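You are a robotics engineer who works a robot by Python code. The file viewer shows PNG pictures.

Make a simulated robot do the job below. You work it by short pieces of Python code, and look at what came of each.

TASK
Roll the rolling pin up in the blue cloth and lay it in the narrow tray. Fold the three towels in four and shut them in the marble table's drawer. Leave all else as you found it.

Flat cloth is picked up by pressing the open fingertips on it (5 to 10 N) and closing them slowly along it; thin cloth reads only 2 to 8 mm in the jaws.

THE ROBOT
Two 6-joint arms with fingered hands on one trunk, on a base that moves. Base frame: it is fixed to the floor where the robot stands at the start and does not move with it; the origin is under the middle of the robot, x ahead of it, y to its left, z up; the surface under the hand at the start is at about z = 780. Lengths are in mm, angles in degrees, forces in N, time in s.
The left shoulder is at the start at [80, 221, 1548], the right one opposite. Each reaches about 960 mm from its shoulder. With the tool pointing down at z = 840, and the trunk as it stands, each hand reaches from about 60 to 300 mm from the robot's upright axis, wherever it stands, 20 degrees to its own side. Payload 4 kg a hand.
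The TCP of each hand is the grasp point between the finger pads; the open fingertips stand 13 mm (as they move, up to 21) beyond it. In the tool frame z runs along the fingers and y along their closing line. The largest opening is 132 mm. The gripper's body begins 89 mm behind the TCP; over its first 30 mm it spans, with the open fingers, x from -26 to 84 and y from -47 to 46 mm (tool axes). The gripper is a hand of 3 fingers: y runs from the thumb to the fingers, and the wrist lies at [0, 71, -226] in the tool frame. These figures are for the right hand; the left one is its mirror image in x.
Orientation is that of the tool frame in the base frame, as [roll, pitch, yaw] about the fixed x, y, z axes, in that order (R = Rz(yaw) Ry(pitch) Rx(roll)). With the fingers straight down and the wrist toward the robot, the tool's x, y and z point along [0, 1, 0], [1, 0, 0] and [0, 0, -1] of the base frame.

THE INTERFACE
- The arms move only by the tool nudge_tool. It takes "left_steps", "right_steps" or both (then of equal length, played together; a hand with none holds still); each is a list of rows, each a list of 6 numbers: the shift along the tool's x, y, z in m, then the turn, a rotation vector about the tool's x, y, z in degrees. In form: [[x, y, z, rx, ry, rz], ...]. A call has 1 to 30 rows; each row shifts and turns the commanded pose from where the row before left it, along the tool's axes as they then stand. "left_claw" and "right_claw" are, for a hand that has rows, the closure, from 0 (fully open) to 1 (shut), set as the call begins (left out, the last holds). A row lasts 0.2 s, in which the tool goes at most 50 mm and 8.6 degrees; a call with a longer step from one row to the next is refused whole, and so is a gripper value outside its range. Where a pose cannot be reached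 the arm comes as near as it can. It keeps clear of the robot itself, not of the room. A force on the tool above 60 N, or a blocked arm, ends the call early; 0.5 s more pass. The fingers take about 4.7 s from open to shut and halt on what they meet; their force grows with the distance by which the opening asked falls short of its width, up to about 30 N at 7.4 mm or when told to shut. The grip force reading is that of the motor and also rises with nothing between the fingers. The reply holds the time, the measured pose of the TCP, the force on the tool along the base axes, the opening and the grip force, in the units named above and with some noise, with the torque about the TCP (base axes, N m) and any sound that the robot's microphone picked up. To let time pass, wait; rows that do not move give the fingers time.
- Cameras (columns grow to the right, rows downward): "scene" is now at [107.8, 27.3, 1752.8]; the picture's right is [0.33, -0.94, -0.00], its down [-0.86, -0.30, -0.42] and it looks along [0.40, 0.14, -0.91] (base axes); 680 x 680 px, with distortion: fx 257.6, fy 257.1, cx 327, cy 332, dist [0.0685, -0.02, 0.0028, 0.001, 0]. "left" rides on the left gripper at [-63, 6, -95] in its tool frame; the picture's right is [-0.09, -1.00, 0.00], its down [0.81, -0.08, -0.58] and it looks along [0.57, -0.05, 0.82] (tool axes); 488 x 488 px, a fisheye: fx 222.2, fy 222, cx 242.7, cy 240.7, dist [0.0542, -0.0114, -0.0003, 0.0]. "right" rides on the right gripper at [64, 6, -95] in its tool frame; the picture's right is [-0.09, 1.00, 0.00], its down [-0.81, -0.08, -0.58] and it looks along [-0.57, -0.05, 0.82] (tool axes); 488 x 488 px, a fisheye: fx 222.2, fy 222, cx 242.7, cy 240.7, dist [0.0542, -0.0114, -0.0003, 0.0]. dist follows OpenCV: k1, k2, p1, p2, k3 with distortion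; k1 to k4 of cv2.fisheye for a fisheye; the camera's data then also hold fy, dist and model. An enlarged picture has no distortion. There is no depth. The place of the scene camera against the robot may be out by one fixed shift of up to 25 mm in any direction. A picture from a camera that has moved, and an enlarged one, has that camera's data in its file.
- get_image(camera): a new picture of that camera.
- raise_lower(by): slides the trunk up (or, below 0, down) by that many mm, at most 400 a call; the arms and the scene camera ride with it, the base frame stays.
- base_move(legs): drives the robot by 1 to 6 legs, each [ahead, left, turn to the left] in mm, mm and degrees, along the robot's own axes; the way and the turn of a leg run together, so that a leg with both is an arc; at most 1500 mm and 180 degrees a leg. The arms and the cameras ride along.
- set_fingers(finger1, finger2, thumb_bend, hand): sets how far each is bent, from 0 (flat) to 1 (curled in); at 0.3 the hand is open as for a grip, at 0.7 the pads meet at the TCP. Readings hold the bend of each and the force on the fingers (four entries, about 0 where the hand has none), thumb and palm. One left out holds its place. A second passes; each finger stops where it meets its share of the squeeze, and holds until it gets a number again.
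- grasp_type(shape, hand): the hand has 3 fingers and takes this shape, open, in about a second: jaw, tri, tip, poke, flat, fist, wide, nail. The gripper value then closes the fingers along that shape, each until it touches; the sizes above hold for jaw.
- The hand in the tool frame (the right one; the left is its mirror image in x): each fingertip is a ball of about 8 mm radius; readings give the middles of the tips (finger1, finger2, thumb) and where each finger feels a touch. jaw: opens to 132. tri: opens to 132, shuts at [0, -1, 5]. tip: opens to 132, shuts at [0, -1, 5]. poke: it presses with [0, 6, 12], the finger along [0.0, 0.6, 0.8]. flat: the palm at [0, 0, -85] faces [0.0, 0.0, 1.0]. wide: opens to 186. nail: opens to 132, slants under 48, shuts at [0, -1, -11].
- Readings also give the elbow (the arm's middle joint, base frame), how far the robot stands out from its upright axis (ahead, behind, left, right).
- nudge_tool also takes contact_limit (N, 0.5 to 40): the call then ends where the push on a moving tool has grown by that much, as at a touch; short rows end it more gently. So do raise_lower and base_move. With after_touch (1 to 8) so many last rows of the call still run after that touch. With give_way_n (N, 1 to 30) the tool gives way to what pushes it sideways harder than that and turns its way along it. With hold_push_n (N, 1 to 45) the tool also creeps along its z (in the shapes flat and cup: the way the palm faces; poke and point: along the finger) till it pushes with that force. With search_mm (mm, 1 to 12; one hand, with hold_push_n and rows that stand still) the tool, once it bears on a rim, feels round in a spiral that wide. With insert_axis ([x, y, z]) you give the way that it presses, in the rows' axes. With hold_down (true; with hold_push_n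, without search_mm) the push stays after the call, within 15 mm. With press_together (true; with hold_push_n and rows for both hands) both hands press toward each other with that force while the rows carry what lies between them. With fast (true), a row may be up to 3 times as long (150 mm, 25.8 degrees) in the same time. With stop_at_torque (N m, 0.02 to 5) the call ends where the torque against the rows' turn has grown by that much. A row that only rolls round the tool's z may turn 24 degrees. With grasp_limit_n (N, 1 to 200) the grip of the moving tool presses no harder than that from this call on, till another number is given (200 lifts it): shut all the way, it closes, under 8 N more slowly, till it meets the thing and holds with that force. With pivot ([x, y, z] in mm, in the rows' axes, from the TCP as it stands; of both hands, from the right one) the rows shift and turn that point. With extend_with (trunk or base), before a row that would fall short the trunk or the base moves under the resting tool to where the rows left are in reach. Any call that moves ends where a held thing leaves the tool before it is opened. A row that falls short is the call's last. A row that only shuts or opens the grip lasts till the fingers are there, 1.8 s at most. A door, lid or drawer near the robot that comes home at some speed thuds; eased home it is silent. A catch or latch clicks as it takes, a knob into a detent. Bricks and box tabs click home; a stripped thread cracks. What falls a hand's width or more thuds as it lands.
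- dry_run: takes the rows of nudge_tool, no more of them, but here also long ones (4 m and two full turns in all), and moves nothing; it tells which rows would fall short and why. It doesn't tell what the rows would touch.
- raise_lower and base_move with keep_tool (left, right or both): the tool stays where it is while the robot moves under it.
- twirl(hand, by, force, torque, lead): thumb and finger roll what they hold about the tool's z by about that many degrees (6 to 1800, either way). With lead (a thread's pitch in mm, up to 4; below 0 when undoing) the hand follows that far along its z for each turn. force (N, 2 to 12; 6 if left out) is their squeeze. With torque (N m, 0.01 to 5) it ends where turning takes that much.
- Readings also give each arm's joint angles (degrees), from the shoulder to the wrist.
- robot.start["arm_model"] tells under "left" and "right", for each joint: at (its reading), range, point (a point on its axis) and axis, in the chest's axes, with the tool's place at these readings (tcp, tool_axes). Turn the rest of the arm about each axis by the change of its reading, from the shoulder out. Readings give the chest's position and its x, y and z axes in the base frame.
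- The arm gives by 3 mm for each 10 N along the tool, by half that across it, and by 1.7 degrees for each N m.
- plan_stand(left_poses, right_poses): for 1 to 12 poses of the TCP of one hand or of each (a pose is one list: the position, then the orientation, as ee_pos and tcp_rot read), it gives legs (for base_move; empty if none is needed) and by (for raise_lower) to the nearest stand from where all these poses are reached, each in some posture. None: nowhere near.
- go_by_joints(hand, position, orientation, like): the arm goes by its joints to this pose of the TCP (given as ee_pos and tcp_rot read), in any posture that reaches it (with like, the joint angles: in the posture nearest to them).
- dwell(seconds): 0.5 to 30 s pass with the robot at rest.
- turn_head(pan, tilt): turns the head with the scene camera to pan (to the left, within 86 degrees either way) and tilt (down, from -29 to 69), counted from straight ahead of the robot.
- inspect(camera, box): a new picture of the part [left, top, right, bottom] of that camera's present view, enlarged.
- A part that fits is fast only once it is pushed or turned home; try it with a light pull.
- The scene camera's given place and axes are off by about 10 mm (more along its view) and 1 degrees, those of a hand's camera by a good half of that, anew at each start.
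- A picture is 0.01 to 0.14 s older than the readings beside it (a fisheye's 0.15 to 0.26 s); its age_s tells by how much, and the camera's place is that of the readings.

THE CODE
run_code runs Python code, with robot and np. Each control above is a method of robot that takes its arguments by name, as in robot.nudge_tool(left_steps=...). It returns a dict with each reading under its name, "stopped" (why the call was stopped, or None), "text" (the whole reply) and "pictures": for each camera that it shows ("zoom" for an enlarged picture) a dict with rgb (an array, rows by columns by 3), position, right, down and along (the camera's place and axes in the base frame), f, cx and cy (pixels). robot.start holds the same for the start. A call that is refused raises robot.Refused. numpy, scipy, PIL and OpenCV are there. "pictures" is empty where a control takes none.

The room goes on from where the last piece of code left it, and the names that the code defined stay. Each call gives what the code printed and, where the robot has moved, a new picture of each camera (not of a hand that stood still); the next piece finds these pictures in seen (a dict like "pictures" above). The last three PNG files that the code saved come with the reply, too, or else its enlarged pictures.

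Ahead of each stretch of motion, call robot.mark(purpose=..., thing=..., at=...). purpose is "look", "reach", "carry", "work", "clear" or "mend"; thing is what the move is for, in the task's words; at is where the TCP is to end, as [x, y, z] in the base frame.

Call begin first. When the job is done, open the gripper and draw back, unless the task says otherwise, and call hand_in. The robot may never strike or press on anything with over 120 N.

Request:
begin()

```text
The code runs in /workdir/runs/start0.
t: 0.0
left_ee_pos: [544.1, 380.2, 868.2]
left_tcp_rot: [-179.9, 0.1, 90.0]
left_wrist_force: [0.0, 0.0, 0.0]
left_torque: [0.0, 0.0, 0.0]
left_finger_gap: 131.9
left_finger_force: 0.1
left_shape: jaw
left_bend: [0.3, 0.3, 0.3]
left_finger forces: [0.1, 0.1, 0.0, 0.0, 0.0, 0.1]
left_fingertips: [[-12.2, 73.7, 5.2], [11.5, 73.8, 5.5], [0.1, -74.8, 4.3]]
left_joint angles: [16.6, 39.0, 0.0, 24.8, -10.8, -102.3, -15.3]
left_elbow: [334.0, 297.0, 1281.0]
right_ee_pos: [406.0, -89.3, 840.0]
right_tcp_rot: [180.0, 0.0, 90.0]
right_wrist_force: [0.0, 0.0, 0.0]
right_torque: [0.0, 0.0, 0.0]
right_finger_gap: 131.9
right_finger_force: 0.1
right_shape: jaw
right_bend: [0.3, 0.3, 0.3]
right_finger forces: [0.1, 0.0, 0.0, 0.0, 0.0, 0.1]
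right_fingertips: [[12.5, 74.3, 4.8], [-11.4, 74.2, 5.3], [0.8, -74.7, 3.9]]
right_joint angles: [-18.4, 8.2, 0.0, 68.5, 12.8, -114.5, 19.7]
right_elbow: [166.0, -192.0, 1183.0]
trunk travel left (down, up): [-801.0, 39.0]
robot x, y, heading: [-0.8, -0.4, -0.0]
stands out: [680.0, 290.0, 430.0, 310.0]
chest position: [4.2, 1.2, 1548.4]
chest axes: [[1.0, 0.0, -0.0027], [0.0, 1.0, -0.0008], [0.0027, 0.0008, 1.0]]
head pan, tilt: [19.6, 65.0]
at 0 s; pictures: scene, right, left
```

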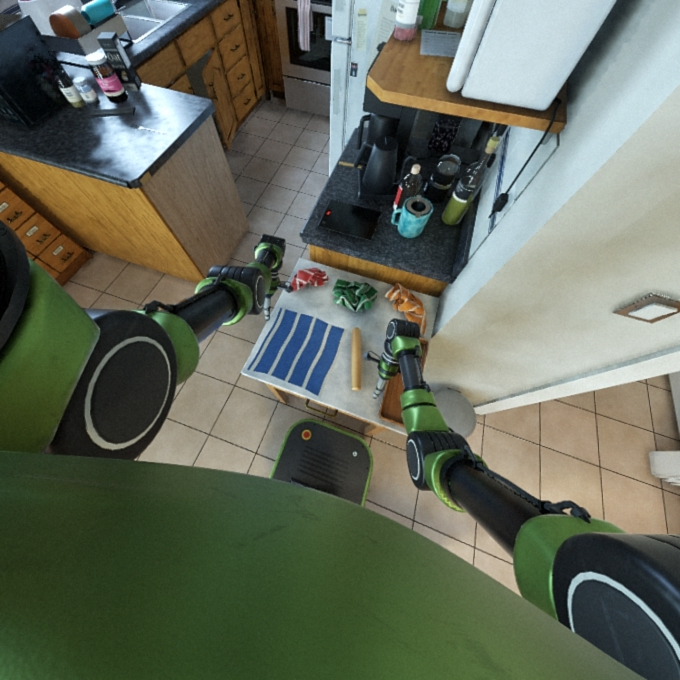

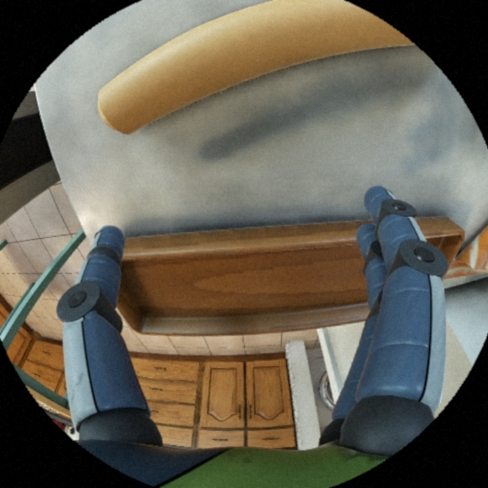

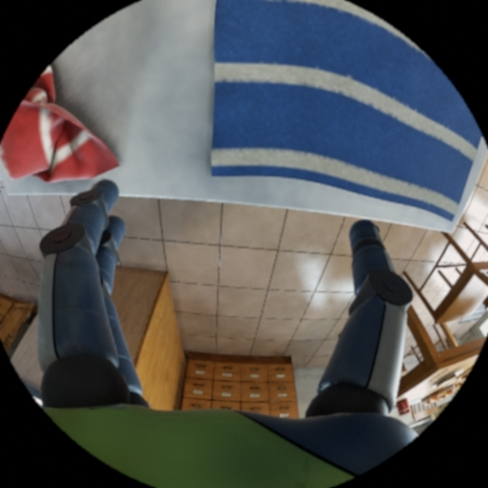

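```python
import json
print(robot.start.keys())
for k,v in robot.start.items():
    if k not in ('pictures','text'): print(k, v)
for c,p in robot.start['pictures'].items():
    print(c,{k:v for k,v in p.items() if k!='rgb'})
r=robot.inspect(camera='scene',box=[230,230,470,470])
print(r['text']); print({k:v for k,v in r['pictures']['zoom'].items() if k!='rgb'}, r['pictures']['zoom']['rgb'].shape)
print([m for m in dir(robot) if not m.startswith('_')])
```

```text
dict_keys(['stopped', 'text', 't', 'left_ee_pos', 'left_tcp_rot', 'left_wrist_force', 'left_torque', 'left_finger_gap', 'left_finger_force', 'left_shape', 'left_bend', 'left_finger forces', 'left_fingertips', 'left_joint angles', 'left_elbow', 'right_ee_pos', 'right_tcp_rot', 'right_wrist_force', 'right_torque', 'right_finger_gap', 'right_finger_force', 'right_shape', 'right_bend', 'right_finger forces', 'right_fingertips', 'right_joint angles', 'right_elbow', 'trunk travel left (down, up)', 'robot x, y, heading', 'stands out', 'chest position', 'chest axes', 'head pan, tilt', 'pictures', 'arm_model'])
stopped None
t 0.0
left_ee_pos [544.1, 380.2, 868.2]
left_tcp_rot [-179.9, 0.1, 90.0]
left_wrist_force [0.0, 0.0, 0.0]
left_torque [0.0, 0.0, 0.0]
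left_finger_gap 131.9
left_finger_force 0.1
left_shape jaw
left_bend [0.3, 0.3, 0.3]
left_finger forces [0.1, 0.1, 0.0, 0.0, 0.0, 0.1]
left_fingertips [[-12.2, 73.7, 5.2], [11.5, 73.8, 5.5], [0.1, -74.8, 4.3]]
left_joint angles [16.6, 39.0, 0.0, 24.8, -10.8, -102.3, -15.3]
left_elbow [334.0, 297.0, 1281.0]
right_ee_pos [406.0, -89.3, 840.0]
right_tcp_rot [180.0, 0.0, 90.0]
right_wrist_force [0.0, 0.0, 0.0]
right_torque [0.0, 0.0, 0.0]
right_finger_gap 131.9
right_finger_force 0.1
right_shape jaw
right_bend [0.3, 0.3, 0.3]
right_finger forces [0.1, 0.0, 0.0, 0.0, 0.0, 0.1]
right_fingertips [[12.5, 74.3, 4.8], [-11.4, 74.2, 5.3], [0.8, -74.7, 3.9]]
right_joint angles [-18.4, 8.2, 0.0, 68.5, 12.8, -114.5, 19.7]
right_elbow [166.0, -192.0, 1183.0]
trunk travel left (down, up) [-801.0, 39.0]
robot x, y, heading [-0.8, -0.4, -0.0]
stands out [680.0, 290.0, 430.0, 310.0]
chest position [4.2, 1.2, 1548.4]
chest axes [[1.0, 0.0, -0.0027], [0.0, 1.0, -0.0008], [0.0027, 0.0008, 1.0]]
head pan, tilt [19.6, 65.0]
arm_model {'left': {'at': [16.63, 38.97, 0.0, 24.84, -10.81, -102.35, -15.26], 'range': [[-107.0, 107.0], [-66.0, 124.0], [0.0, 0.0], [2.0, 147.0], [-164.0, 164.0], [-115.0, 115.0], [-172.0, 172.0]], 'point': [[75.6, 219.6, 104.1], [75.8, 219.7, 0.5], [143.9, 240.0, -86.8], [330.8, 295.8, -266.4], [409.1, 319.2, -348.6], [609.3, 378.9, -450.6], [564.5, 378.9, -504.4]], 'axis': [[-0.0027, -0.0008, 1.0], [0.2861, -0.9582, 0.0], [0.0, 0.0, 0.0], [0.2861, -0.9582, 0.0], [-0.861, -0.2571, 0.4388], [0.2022, -0.9647, -0.1684], [0.64, 0.0, 0.7684]], 'slides': [False, False, False, False, False, False, False], 'tcp': [539.4, 378.9, -676.5], 'tool_axes': [[0.0, 1.0, 0.0], [1.0, 0.0, 0.0036], [0.0036, 0.0, -1.0]]}, 'right': {'at': [-18.38, 8.21, 0.0, 68.46, 12.84, -114.53, 19.7], 'range':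 [[-107.0, 107.0], [-66.0, 124.0], [0.0, 0.0], [2.0, 147.0], [-164.0, 164.0], [-115.0, 115.0], [-172.0, 172.0]], 'point': [[75.6, -222.1, 103.8], [75.8, -222.0, 0.2], [91.4, -216.8, -111.1], [163.3, -193.0, -365.3], [256.2, -162.1, -427.2], [471.1, -90.7, -480.2], [426.4, -90.7, -534.0]], 'axis': [[0.0027, 0.0008, -1.0], [0.3154, -0.949, 0.0001], [0.0, 0.0, 0.0], [0.3154, -0.949, 0.0001], [0.924, 0.307, -0.2279], [0.2594, -0.9412, -0.2162], [-0.6392, 0.0005, -0.769]], 'slides': [False, False, False, False, False, False, False], 'tcp': [401.4, -90.5, -706.1], 'tool_axes': [[-0.0002, 1.0, 0.0008], [1.0, 0.0002, 0.0047], [0.0047, 0.0008, -1.0]]}}
scene {'position': array([ 107.8,   27.3, 1752.8]), 'right': array([ 3.347e-01, -9.423e-01, -2.000e-04]), 'down': array([-0.8552, -0.3037, -0.4201]), 'along': array([ 0.3958,  0.1408, -0.9075]), 'f': 257.6, 'cx': 327.0, 'cy': 332.0, 'fy': 257.1, 'dist': array([ 0.0685, -0.02  ,  0.0028,  0.001 ,  0.    ]), 'model': 'radial', 'age_s': 0.027}
right {'position': array([412.6, -25.6, 935. ]), 'right': array([ 9.957e-01, -9.290e-02, -5.000e-04]), 'down': array([-0.0758, -0.815 ,  0.5745]), 'along': array([-0.0538, -0.572 , -0.8184]), 'f': 222.2, 'cx': 242.7, 'cy': 240.7, 'fy': 222.0, 'dist': array([ 0.0542, -0.0114, -0.0003,  0.    ]), 'model': 'fisheye', 'age_s': 0.198}
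left {'position': array([550.9, 317.5, 962.8]), 'right': array([-0.9957, -0.0923,  0.0017]), 'down': array([-0.0745,  0.8148,  0.5749]), 'along': array([-0.0544,  0.5724, -0.8181]), 'f': 222.2, 'cx': 242.7, 'cy': 240.7, 'fy': 222.0, 'dist': array([ 0.0542, -0.0114, -0.0003,  0.    ]), 'model': 'fisheye', 'age_s': 0.207}
2.87 times; it has an f, cx and cy of its own
{'position': array([ 107.8,   27.3, 1752.8]), 'right': array([ 3.347e-01, -9.423e-01, -2.000e-04]), 'down': array([-0.8552, -0.3037, -0.4201]), 'along': array([ 0.3958,  0.1408, -0.9075]), 'f': 740.1, 'cx': 276.9, 'cy': 291.3, 'age_s': 0.027} (680, 680, 3)
['Refused', 'start']
at 0 s; pictures: 002_zoom.png
```

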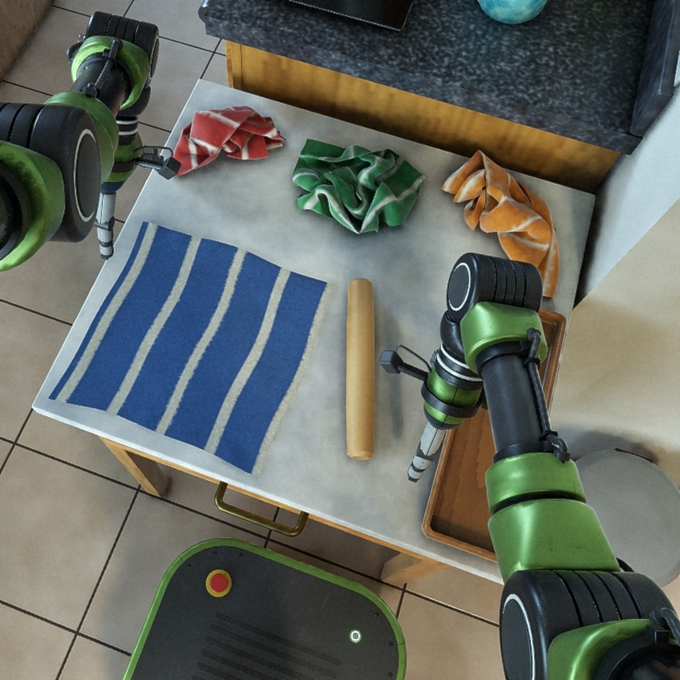

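```python
import cv2, numpy as np
from PIL import Image, ImageDraw
from scipy.spatial.transform import Rotation as Rot
np.set_printoptions(precision=1,suppress=True,linewidth=160)
def proj(p,P):
    P=np.atleast_2d(np.array(P,float))-np.array(p['position'])
    X=P@np.array(p['right']);Y=P@np.array(p['down']);Z=P@np.array(p['along'])
    f=p['f'];fy=p.get('fy',f);m=p.get('model')
    if m=='fisheye':
        r=np.hypot(X,Y);th=np.arctan2(r,Z);k=p['dist']
        td=th*(1+k[0]*th**2+k[1]*th**4+k[2]*th**6+k[3]*th**8)
        s=td/np.maximum(r,1e-9);x=X*s;y=Y*s
    else:
        Z=np.where(Z>1e-3,Z,1e-3);x=X/Z;y=Y/Z
        if m=='radial':
            k=p['dist'];r2=x*x+y*y;c=1+k[0]*r2+k[1]*r2*r2+k[4]*r2**3
            x,y=x*c+2*k[2]*x*y+k[3]*(r2+2*x*x), y*c+k[2]*(r2+2*y*y)+2*k[3]*x*y
    return np.stack([x*f+p['cx'],y*fy+p['cy']],1)
def ray(p,uv):
    uv=np.atleast_2d(np.array(uv,float));f=p['f'];fy=p.get('fy',f);m=p.get('model')
    x=(uv[:,0]-p['cx'])/f;y=(uv[:,1]-p['cy'])/fy
    if m=='fisheye':
        td=np.hypot(x,y);th=td.copy();k=p['dist']
        for i in range(20): th=td/(1+k[0]*th**2+k[1]*th**4+k[2]*th**6+k[3]*th**8)
        s=np.sin(th)/np.maximum(td,1e-9);d=np.stack([x*s,y*s,np.cos(th)],1)
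    else:
        if m=='radial':
            q=cv2.undistortPoints(uv.reshape(-1,1,2),np.array([[f,0,p['cx']],[0,fy,p['cy']],[0,0,1.]]),np.array(p['dist'])).reshape(-1,2);x,y=q[:,0],q[:,1]
        d=np.stack([x,y,np.ones_like(x)],1)
    d=d@np.array([p['right'],p['down'],p['along']]);return d/np.linalg.norm(d,axis=1,keepdims=True)
def back(p,uv,z=780):
    d=ray(p,uv);o=np.array(p['position']);t=(z-o[2])/d[:,2];return o+d*t[:,None]
def tri(ps,uvs):
    A=np.zeros((3,3));b=np.zeros(3);L=[]
    for p,uv in zip(ps,uvs):
        d=ray(p,uv)[0];o=np.array(p['position']);M=np.eye(3)-np.outer(d,d);A+=M;b+=M@o;L.append((M,o))
    X=np.linalg.solve(A,b);return X,[round(float(np.linalg.norm(M@(X-o))),1) for M,o in L]
def ortho(p,name,xr=(230,760),yr=(-320,440),z=780,s=1.3,grid=50,marks=None):
    H=int((xr[1]-xr[0])*s);W=int((yr[1]-yr[0])*s)
    xs=xr[1]-(np.arange(H)+.5)/s;ys=yr[1]-(np.arange(W)+.5)/s
    X,Y=np.meshgrid(xs,ys,indexing='ij')
    uv=proj(p,np.stack([X.ravel(),Y.ravel(),np.full(X.size,z)],1)).astype(np.float32)
    im=cv2.remap(np.ascontiguousarray(p['rgb']),uv[:,0].reshape(H,W),uv[:,1].reshape(H,W),cv2.INTER_CUBIC)
    raw=im.copy()
    I=Image.fromarray(im);D=ImageDraw.Draw(I,'RGBA')
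    if grid:
        for x in range(int(np.ceil(xr[0]/grid))*grid,int(xr[1])+1,grid):
            v=(xr[1]-x)*s;D.line([(0,v),(W,v)],fill=(255,255,0,70));D.text((2,v-11),str(x),fill=(255,255,0,255))
        for y in range(int(np.ceil(yr[0]/grid))*grid,int(yr[1])+1,grid):
            u=(yr[1]-y)*s;D.line([(u,0),(u,H)],fill=(255,255,0,70));D.text((u+2,2),str(y),fill=(255,255,0,255))
    for m in (marks or []):
        u=(yr[1]-m[1])*s;v=(xr[1]-m[0])*s;D.ellipse([u-3,v-3,u+3,v+3],outline=(255,0,255,255),width=2)
    if name: I.save(name)
    return raw
def zoom(cam,box): return robot.inspect(camera=cam,box=[int(b) for b in box])['pictures']['zoom']
def save(p,name): Image.fromarray(p['rgb']).save(name)
Z0=zoom('scene',[230,240,450,460])
ortho(Z0,'o.png')
save(zoom('scene',[280,255,400,375]),'a.png')
save(zoom('scene',[260,350,400,490]),'b.png')
```

```text
at 0 s; pictures: o.png, a.png, b.png
```

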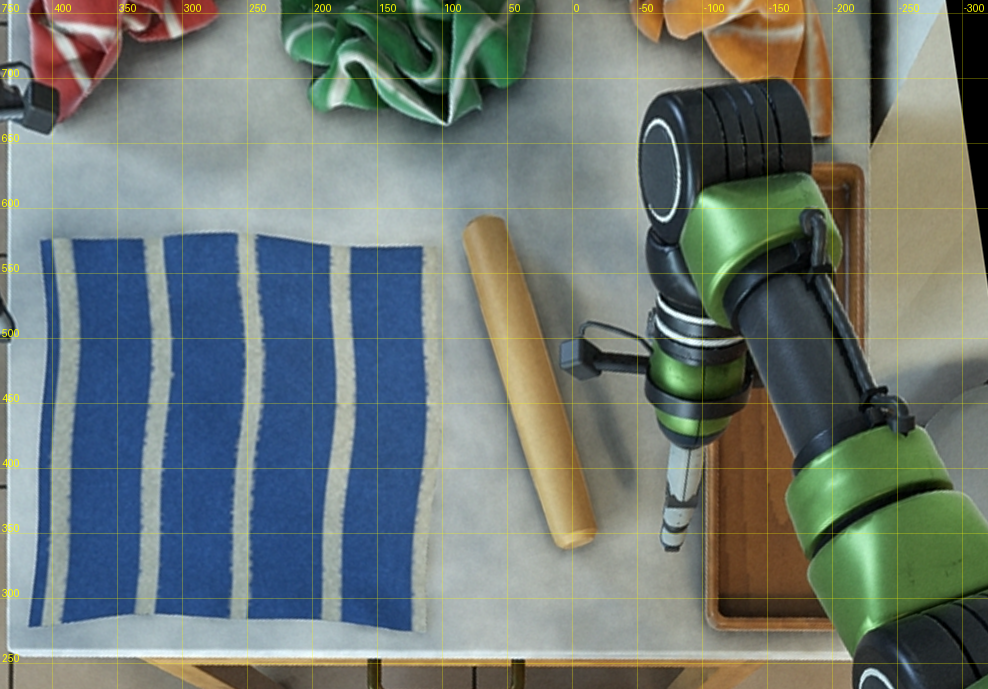

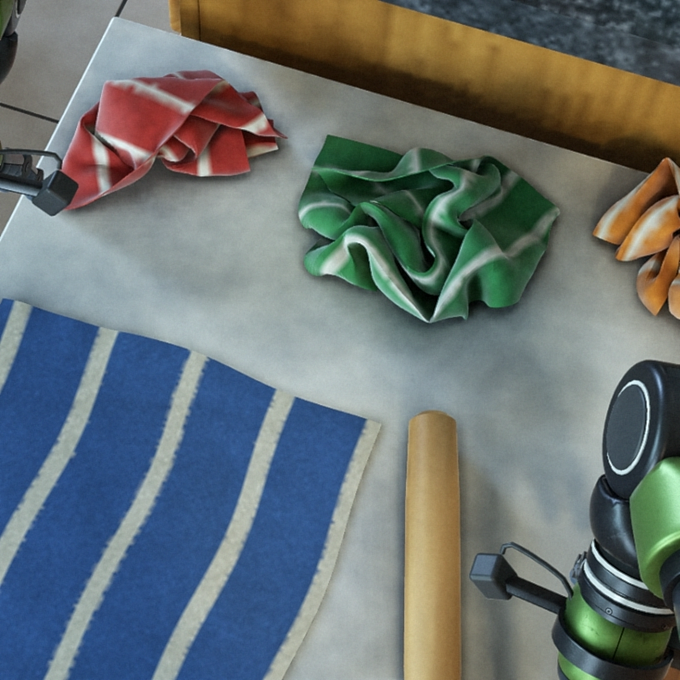

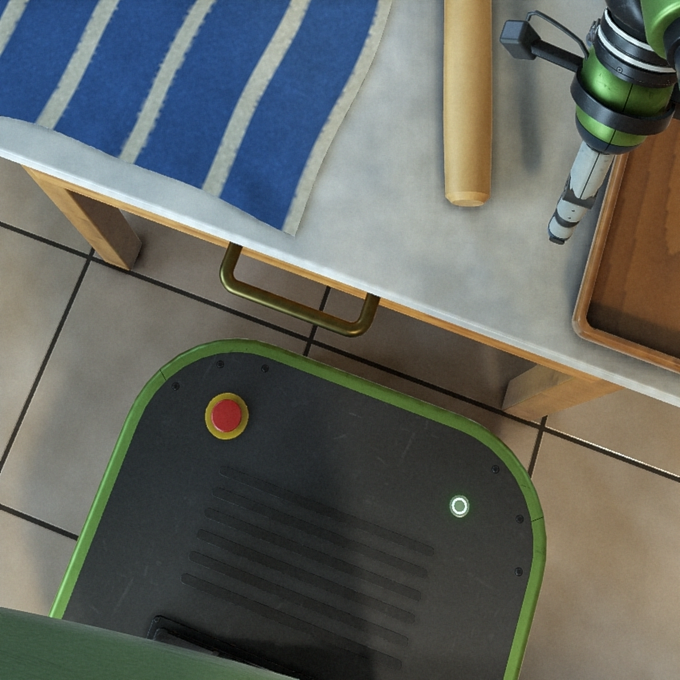

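```python
ortho(Z0,'o.png',xr=(150,900),yr=(-320,480),s=1.2)
S0=robot.start['pictures']
ortho(S0['right'],'a.png',xr=(200,750),yr=(-320,280),s=1.4)
ortho(S0['left'],'b.png',xr=(200,850),yr=(50,500),s=1.4)
```

```text
at 0 s; pictures: o.png, a.png, b.png
```

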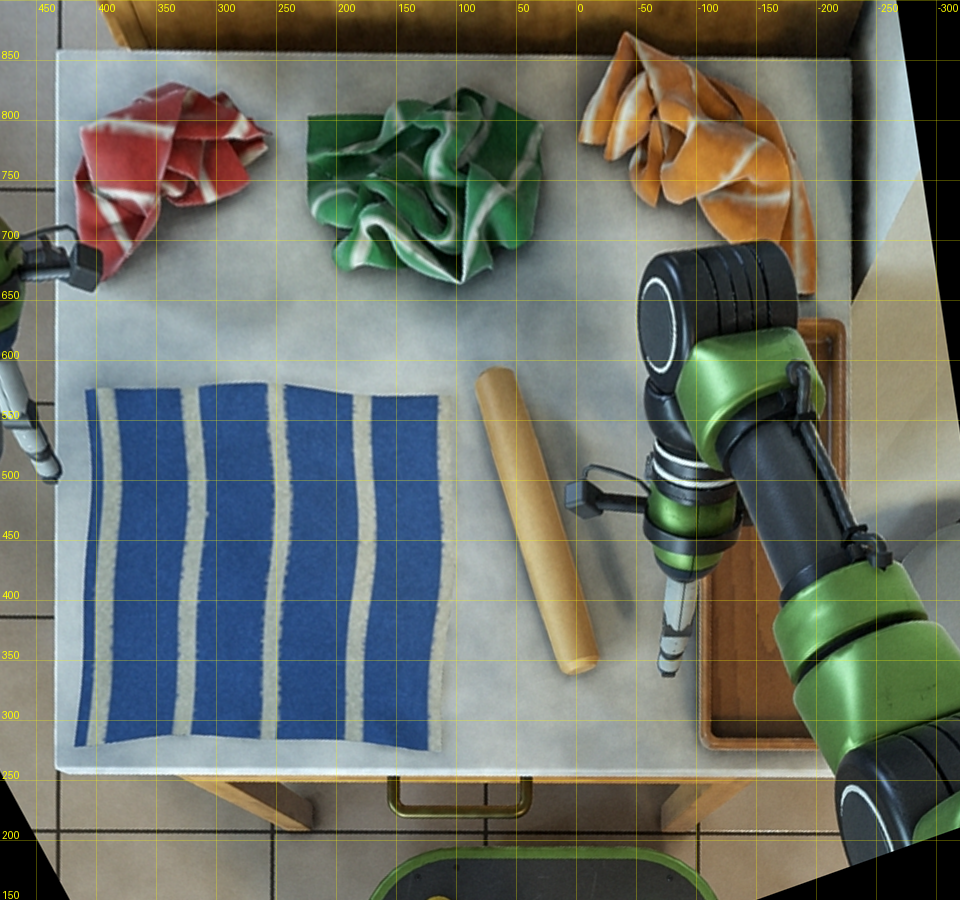

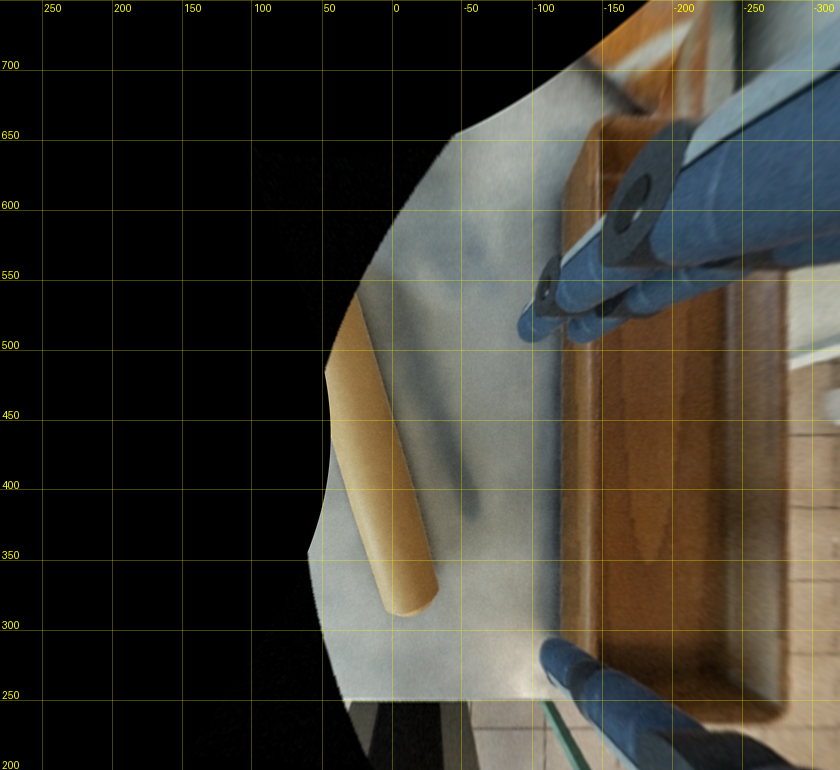

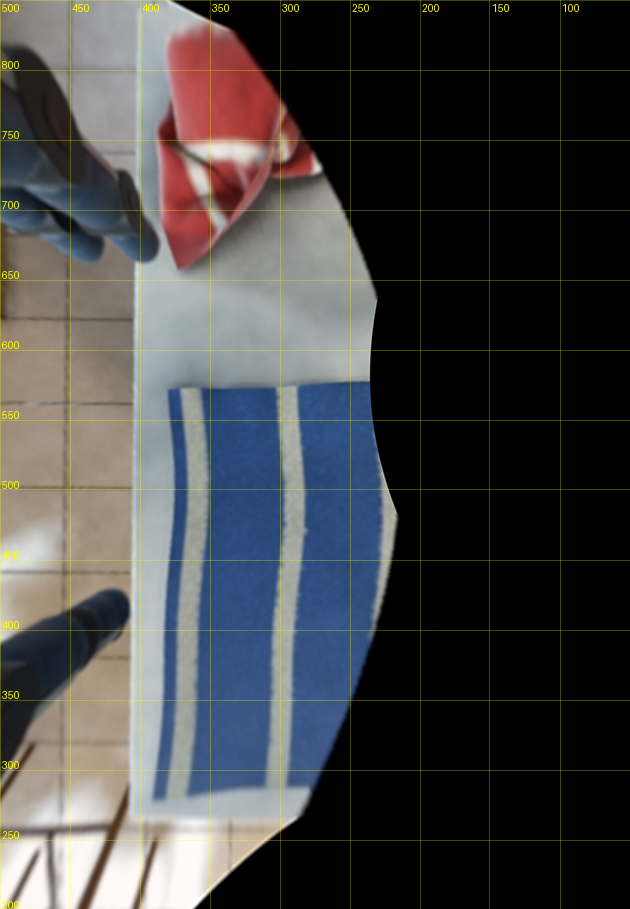

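```python
from scipy.optimize import least_squares
AM=robot.start['arm_model']
ST=dict(robot.start)
def Rm(rpy): return Rot.from_euler('xyz',rpy,degrees=True).as_matrix()
def rpy(R): return Rot.from_matrix(R).as_euler('xyz',degrees=True)
def rv(axis,deg): 
    a=np.array(axis,float);return Rot.from_rotvec(a/np.linalg.norm(a)*np.radians(deg)).as_matrix()
def fk_chest(h,q,pts=False):
    m=AM[h];R=np.eye(3);t=np.zeros(3);P=[]
    for i in range(7):
        P.append(R@np.array(m['point'][i])+t)
        if i==2: continue
        a=np.array(m['axis'][i]);a=a/np.linalg.norm(a);th=np.radians(q[i]-m['at'][i])
        K=np.array([[0,-a[2],a[1]],[a[2],0,-a[0]],[-a[1],a[0],0]]);Ri=np.eye(3)+np.sin(th)*K+(1-np.cos(th))*K@K
        p=np.array(m['point'][i]);t=t+R@(p-Ri@p);R=R@Ri
    out=(R@np.array(m['tcp'])+t, R@np.array(m['tool_axes']).T)
    return out+(P,) if pts else out
def chest(st=None):
    st=st or ST;return np.array(st['chest position']),np.array(st['chest axes']).T
IDX=[0,1,3,4,5,6]
def ik(h,p,R,q0=None,ch=None,lim=True):
    c,C=ch if ch is not None else chest()
    pl=C.T@(np.array(p,float)-c);Rl=C.T@R
    rg=np.array(AM[h]['range'])[IDX]
    q0=np.array(q0 if q0 is not None else ST[h+'_joint angles'],float)
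    def f(x):
        q=np.zeros(7);q[IDX]=x;pp,RR=fk_chest(h,q)
        return np.r_[pp-pl,Rot.from_matrix(RR@Rl.T).as_rotvec()*300]
    x0=np.clip(q0[IDX],rg[:,0]+.01,rg[:,1]-.01)
    s=least_squares(f,x0,bounds=(rg[:,0],rg[:,1]),xtol=1e-5,ftol=1e-5,max_nfev=40)
    q=np.zeros(7);q[IDX]=s.x;return q,float(np.linalg.norm(s.fun))
def down(yaw,tilt=0,tdir=0):
    # yaw: heading of tool y (thumb->fingers) in base; tilt: tips lean toward heading tdir
    R=Rm([180,0,90+yaw])
    if tilt: R=rv([np.sin(np.radians(tdir)),-np.cos(np.radians(tdir)),0],tilt)@R
    return R
print(down(0),down(0,30,0))
for h in ['right','left']:
  for p in [(450,15,800),(450,200,800),(450,-170,820),(750,80,800),(300,250,790)]:
    q=ST[h+'_joint angles'];print(h,p)
    for sg in (1,-1):
      q=ST[h+'_joint angles']
      for yaw in range(0,181,45):
        q,e=ik(h,p,down(sg*yaw),q);print('   ',sg*yaw,q[IDX].round(),round(e))
```

```text
[[ 0.  1.  0.]
 [ 1. -0. -0.]
 [ 0.  0. -1.]] [[ 0.   0.9  0.5]
 [ 1.  -0.  -0. ]
 [ 0.   0.5 -0.9]]
right (450, 15, 800)
    0 [-28.  38.  12.  18. -86.  21.] 2
    45 [-34.  38.  12.  -7. -89.  -8.] 7
    90 [-40.  42.   2. -31. -75. -34.] 7
    135 [-42.  39.   2. -52. -57. -57.] 37
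    180 [-39.  36.   2. -71. -28. -79.] 67
    0 [-28.  38.  12.  18. -86.  21.] 2
    -45 [-24.  21.  42.  37. -82.  57.] 0
    -90 [-24.  10.  59.  44. -59.  94.] 0
    -135 [-30.   3.  67.  18. -33. 153.] 0
    -180 [-20.   4.  58.  23. -18. 172.] 123
right (450, 200, 800)
    0 [-44.  43.  12.  27. -79.  33.] 68
    45 [-48.  43.  12.   2. -87.   3.] 81
    90 [-53.  43.  12. -23. -81. -28.] 72
    135 [-55.  41.  12. -43. -64. -56.] 45
    180 [-54.  39.  12. -56. -38. -84.] 13
    0 [-44.  43.  12.  27. -79.  33.] 68
    -45 [-42.  40.  12.  46. -61.  60.] 39
    -90 [-44.  38.  12.  57. -33.  89.] 8
    -135 [-49.  42.   2. 148.   5.  35.] 2
    -180 [-54.  39.  12. 124.  38.  96.] 13
right (450, -170, 820)
    0 [  -7.   15.   55.    4. -110.    7.] 0
    45 [ -13.   13.   58.  -20. -106.  -31.] 0
    90 [-18.   5.  68. -38. -89. -66.] 0
    135 [ -18.   -3.   78.  -41.  -61. -101.] 0
    180 [ -10.   -8.   83.  -11.  -36. -164.] 0
    0 [  -7.   15.   55.    4. -110.    7.] 0
    -45 [  -0.   11.   61.   28. -101.   43.] 0
    -90 [  3.   2.  72.  41. -80.  77.] 0
    -135 [ -0.  -6.  81.  36. -50. 118.] 0
    -180 [ -2.  -9.  83.  10. -33. 172.] 40
right (750, 80, 800)
    0 [-22.  49.  12.  14. -79.  17.] 193
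    45 [-26.  49.  12. -12. -80. -15.] 194
    90 [-28.  48.  12. -36. -67. -45.] 174
    135 [-28.  46.  12. -52. -45. -72.] 143
    180 [ -26.   44.   12.  -52.  -19. -110.] 119
    0 [-22.  49.  12.  14. -79.  17.] 193
    -45 [-20.  47.  12.  37. -66.  47.] 171
    -90 [-20.  46.  12.  53. -44.  74.] 141
    -135 [-23.  44.  12.  49. -17. 115.] 118
    -180 [-26.  44.  12. 128.  19.  70.] 119
right (300, 250, 790)
    0 [-59.  40.  12.  34. -74.  42.] 40
    45 [-63.  41.  12.  11. -86.  14.] 59
    90 [-68.  41.  12. -14. -85. -17.] 58
    135 [-72.  39.  12. -37. -72. -45.] 37
    180 [-72.  37.  12. -54. -49. -71.] 5
    0 [-59.  40.  12.  34. -74.  42.] 40
    -45 [-57.  37.  12.  52. -52.  68.] 9
    -90 [-61.  40.   2.  71. -20.  87.] 15
    -135 [-68.  40.   2. 109.  16.  89.] 17
    -180 [-72.  37.  12. 126.  49. 109.] 5
left (450, 15, 800)
    0 [-25.  30.  28.  16. -95.  21.] 0
    45 [-20.  18.  47.  36. -85.  56.] 0
    90 [-20.   8.  62.  43. -62.  91.] 0
    135 [-26.   1.  70.  22. -34. 147.] 0
    180 [-16.   0.  64.  20. -22. 172.] 111
    0 [-25.  30.  28.  16. -95.  21.] 0
    -45 [-31.  32.  23.  -9. -94. -11.] 0
    -90 [-37.  41.   2. -32. -74. -35.] 17
    -135 [-40.  38.   2. -54. -55. -58.] 48
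    -180 [-36.  35.   2. -73. -26. -80.] 77
left (450, 200, 800)
    0 [  -3.   17.   49.    2. -106.    3.] 0
    45 [  4.  13.  55.  25. -99.  38.] 0
    90 [  8.   4.  66.  40. -80.  71.] 0
    135 [  5.  -4.  75.  40. -50. 109.] 0
    180 [  1.  -8.  78.   8. -31. 172.] 23
    0 [  -3.   17.   49.    2. -106.    3.] 0
    -45 [ -10.   14.   54.  -22. -101.  -33.] 0
    -90 [-14.   5.  65. -39. -83. -67.] 0
    -135 [ -12.   -3.   74.  -41.  -55. -103.] 0
    -180 [  -4.   -8.   79.   -6.  -31. -172.] 1
left (450, -170, 820)
    0 [-42.  43.  12.  25. -83.  32.] 44
    45 [-39.  41.  12.  45. -65.  60.] 15
    90 [-41.  44.   2.  61. -34.  82.] 15
    135 [-46.  42.   2.   9.  -6. 172.] 31
    180 [-53.  44.   2. 119.  36. 100.] 13
    0 [-42.  43.  12.  25. -83.  32.] 44
    -45 [-46.  44.  12.   1. -90.   1.] 56
    -90 [-51.  43.  12. -24. -84. -30.] 46
    -135 [-54.  41.  12. -44. -66. -58.] 17
    -180 [-53.  44.   2. -61. -36. -80.] 13
left (750, 80, 800)
    0 [-11.  47.  12.   7. -83.   8.] 161
    45 [ -8.  46.  12.  31. -72.  39.] 145
    90 [ -7.  45.  12.  49. -52.  67.] 115
    135 [ -9.  43.  12.  55. -25.  99.] 87
    180 [-13.  43.  12. 143.  13.  46.] 81
    0 [-11.  47.  12.   7. -83.   8.] 161
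    -45 [-14.  47.  12. -19. -79. -23.] 156
    -90 [-17.  46.  12. -41. -64. -52.] 131
    -135 [-16.  44.  12. -55. -40. -80.] 100
    -180 [ -13.   43.   12.  -37.  -13. -134.] 81
left (300, 250, 790)
    0 [   6.   -8.   77.   -4. -109.   -6.] 0
    45 [  16.  -10.   79.   19. -105.   28.] 0
    90 [ 24. -15.  84.  36. -88.  58.] 0
    135 [ 25. -23.  89.  45. -59.  89.] 0
    180 [ 11. -28.  92.  16. -26. 157.] 0
    0 [   6.   -8.   77.   -4. -109.   -6.] 0
    -45 [  -4.  -11.   80.  -25. -101.  -38.] 0
    -90 [-11. -18.  86. -40. -80. -68.] 0
    -135 [  -7.  -25.   90.  -44.  -47. -103.] 0
    -180 [  -0.  -28.   92.   -9.  -24. -172.] 24
at 0 s; pictures: none, as the robot has not moved
```

```python
def tips(h,st=None):
    st=st or ST;return np.array(st[h+'_ee_pos'])+np.array(st[h+'_fingertips'])@Rm(st[h+'_tcp_rot']).T
def draw(p,P,name,r=4):
    I=Image.fromarray(p['rgb']).copy();D=ImageDraw.Draw(I)
    for u,v in proj(p,P): D.ellipse([u-r,v-r,u+r,v+r],outline=(255,0,255),width=1)
    if name: I.save(name)
    return I
def tile(ims,name):
    W=sum(i.width for i in ims);H=max(i.height for i in ims);T=Image.new('RGB',(W,H));x=0
    for i in ims: T.paste(i,(x,0));x+=i.width
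    T.save(name)
za=zoom('scene',[230,270,350,390]);zb=zoom('scene',[330,320,450,440])
tile([draw(za,tips('left'),None),draw(zb,tips('right'),None)],'a.png')
print(proj(za,tips('left')),proj(zb,tips('right')))
zl=robot.get_image(camera='left')['pictures']['left'];zr=robot.get_image(camera='right')['pictures']['right']
tile([draw(zl,tips('left'),None).resize((976,976),Image.LANCZOS),draw(zr,tips('right'),None).resize((976,976),Image.LANCZOS)],'b.png')
print(proj(zl,tips('left'))*2,proj(zr,tips('right'))*2)
```

```text
[[340.3 122.6]
 [310.3 113.5]
 [238.5 289.1]] [[325.3 219.5]
 [360.9 231.5]
 [285.1 442.9]]
[[221.5 402.8]
 [238.3 474.1]
 [736.3 482.9]] [[751.1 405.2]
 [733.3 476.3]
 [235.3 483.4]]
at 0 s; pictures: a.png, b.png
```

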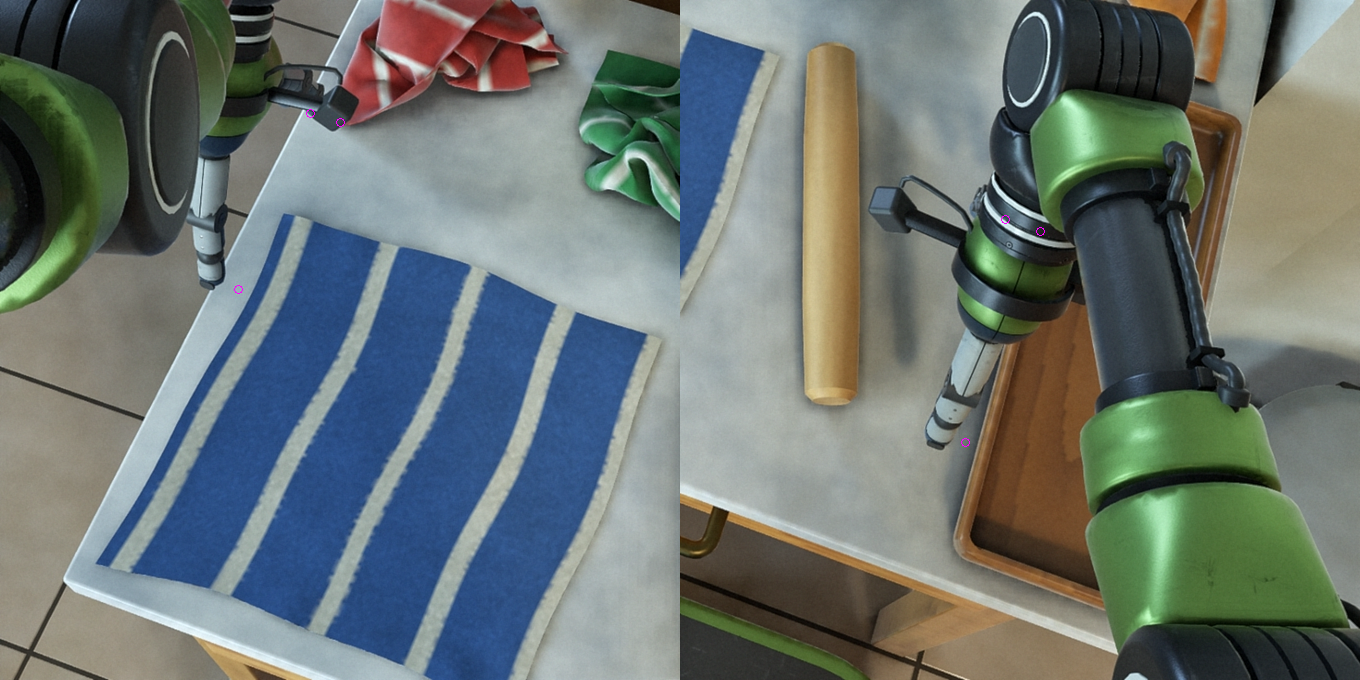

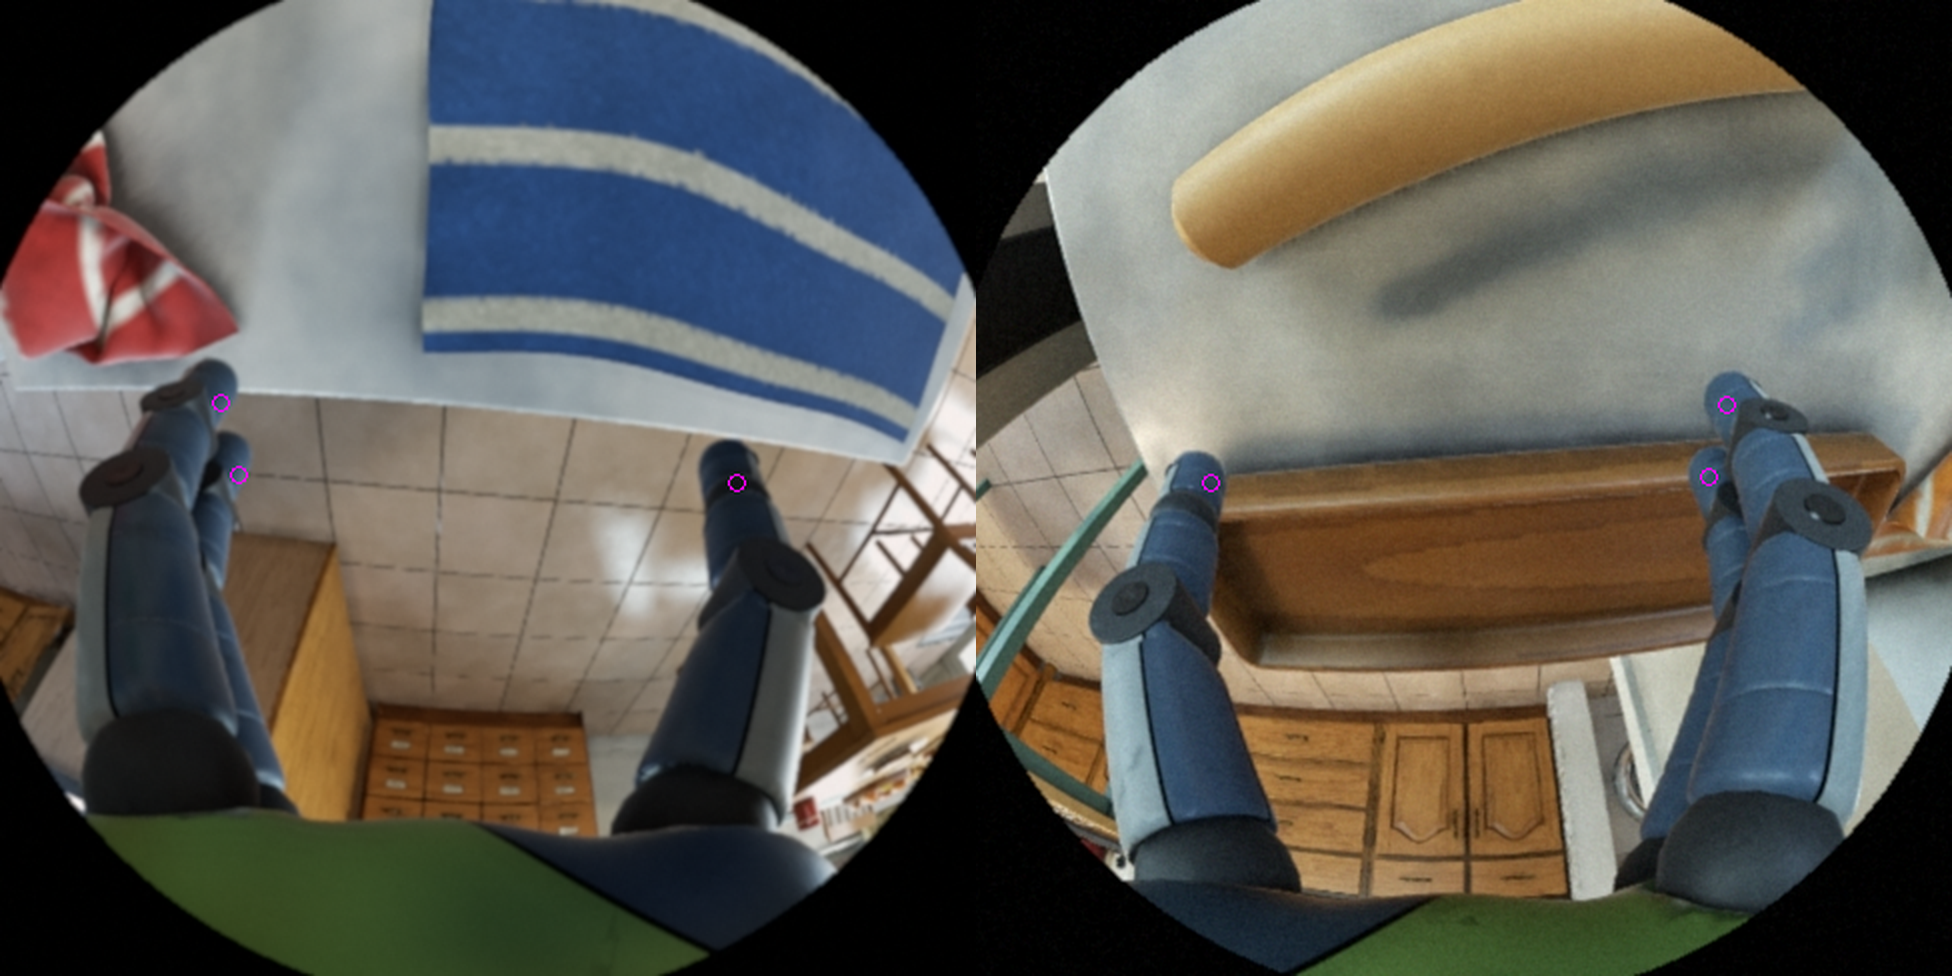

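```python
CAL={'scene':np.zeros(6),'left':np.zeros(6),'right':np.zeros(6)}
def fix(p,cam,c=None):
    c=CAL[cam] if c is None else c
    if p.get('fixed'): return p
    A=np.array([p['right'],p['down'],p['along']]).T
    A2=A@Rot.from_rotvec(np.radians(c[3:])).as_matrix()
    q=dict(p);q['position']=np.array(p['position'])+A@c[:3];q['right'],q['down'],q['along']=A2.T;q['fixed']=True
    return q
zc=zoom('scene',[280,255,400,375])
OBS=[] # (cam,pic,uv,key or xyz,sigma px)
h2=lambda u,v:((u-.5)/2,(v-.5)/2)
for uv,P in zip([h2(213,383),h2(230,452),h2(724,464)],tips('left')): OBS.append(('left',zl,uv,P,1.5))
for uv,P in zip([h2(753,396),h2(733,468),h2(219,475)],tips('right')): OBS.append(('right',zr,uv,P,1.5))
OBS+= [('scene',za,(210,275),tips('left')[2],2.5),('scene',zb,(258,434),tips('right')[2],2.5)]
OBS+= [('left',zl,h2(424,351),'c1',1),('scene',za,(283,213),'c1',1.5),('left',zl,h2(903,442),'c2',1),('scene',za,(97,565),'c2',1.5),
 ('left',zl,h2(906,462),'t1',1.5),('scene',za,(65,581),'t1',2),('left',zl,h2(17,388),'t2',1.5),('scene',zc,(114,17),'t2',2),
 ('left',zl,h2(429,166),'s1',1),('scene',za,(380,241),'s1',1.5),('left',zl,h2(430,124),'s2',1),('scene',za,(399,244),'s2',1.5),
 ('right',zr,h2(226,238),'pe',3),('scene',zb,(151,399),'pe',2)]
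PT={'c1':[575,380,781],'c2':[278,390,781],'t1':[255,405,780],'t2':[850,405,780],'s1':[575,300,781],'s2':[575,288,781],'pe':[325,-15,797]}
ZP={'c1':(1,1),'c2':(1,1),'t1':(0,1),'t2':(0,1),'s1':(1,1),'s2':(1,1),'pe':(17,2)}
TZ=[780,3]
def BA():
    keys=list(PT);cams=['scene','left','right']
    def f(x):
        C={c:x[6*i:6*i+6] for i,c in enumerate(cams)};tz=x[18];P={k:x[19+3*i:22+3*i] for i,k in enumerate(keys)}
        r=[]
        for cam,p,uv,k,s in OBS:
            X=P[k] if isinstance(k,str) else k
            r+=list((proj(fix(p,cam,C[cam]),X)[0]-uv)/s)
        for k,(dz,s) in ZP.items(): r.append((P[k][2]-tz-dz)/s)
        r.append((tz-TZ[0])/TZ[1])
        r+=list(C['scene']/[15,15,18,.7,.7,.7])+list(C['left']/[4,4,5,.5,.5,.5])+list(C['right']/[4,4,5,.5,.5,.5])
        return np.array(r)
    x0=np.r_[CAL['scene'],CAL['left'],CAL['right'],TZ[0],np.ravel([PT[k] for k in keys])]
    s=least_squares(f,x0);x=s.x
    for i,c in enumerate(cams): CAL[c]=x[6*i:6*i+6];print(c,np.round(CAL[c],2).tolist())
    for i,k in enumerate(keys): PT[k]=x[19+3*i:22+3*i]
    print('tz',x[18],{k:v.round(1).tolist() for k,v in PT.items()});print(s.fun[:2*len(OBS)].round(1))
BA()
ortho(fix(Z0,'scene'),'o.png',xr=(150,900),yr=(-320,480),s=1.2)
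ortho(fix(Z0,'scene'),'a.png',xr=(250,650),yr=(-270,130),z=797,s=2.2)
```

```text
scene [15.11, -1.9, 7.04, -0.64, 0.11, -0.19]
left [3.75, 5.73, -0.99, -0.09, 0.05, -0.37]
right [2.64, 1.95, 4.48, -0.08, 0.08, -0.02]
tz 781.7424498772189 {'c1': [567.4, 384.7, 782.7], 'c2': [274.1, 392.8, 782.7], 't1': [257.0, 407.8, 781.7], 't2': [843.2, 407.0, 781.6], 's1': [569.8, 307.6, 782.5], 's2': [571.0, 291.7, 783.1], 'pe': [336.8, -23.5, 799.5]}
[ 0.5 -0.3  0.   0.5  0.1  0.4 -0.5 -0.4  0.1  0.5  0.3  0.6  0.4 -0.4 -0.2 -0.7  0.2  0.2  0.3 -0.2  0.1 -0.5 -0.4 -0.2 -0.   0.2  0.1  0.1 -0.5 -0.2 -0.3
  0.1  0.  -0.4 -0.5 -0.3 -0.4  0.3  0.3  0.9  0.3 -1.   0.4  0.5]
at 0 s; pictures: o.png, a.png
```

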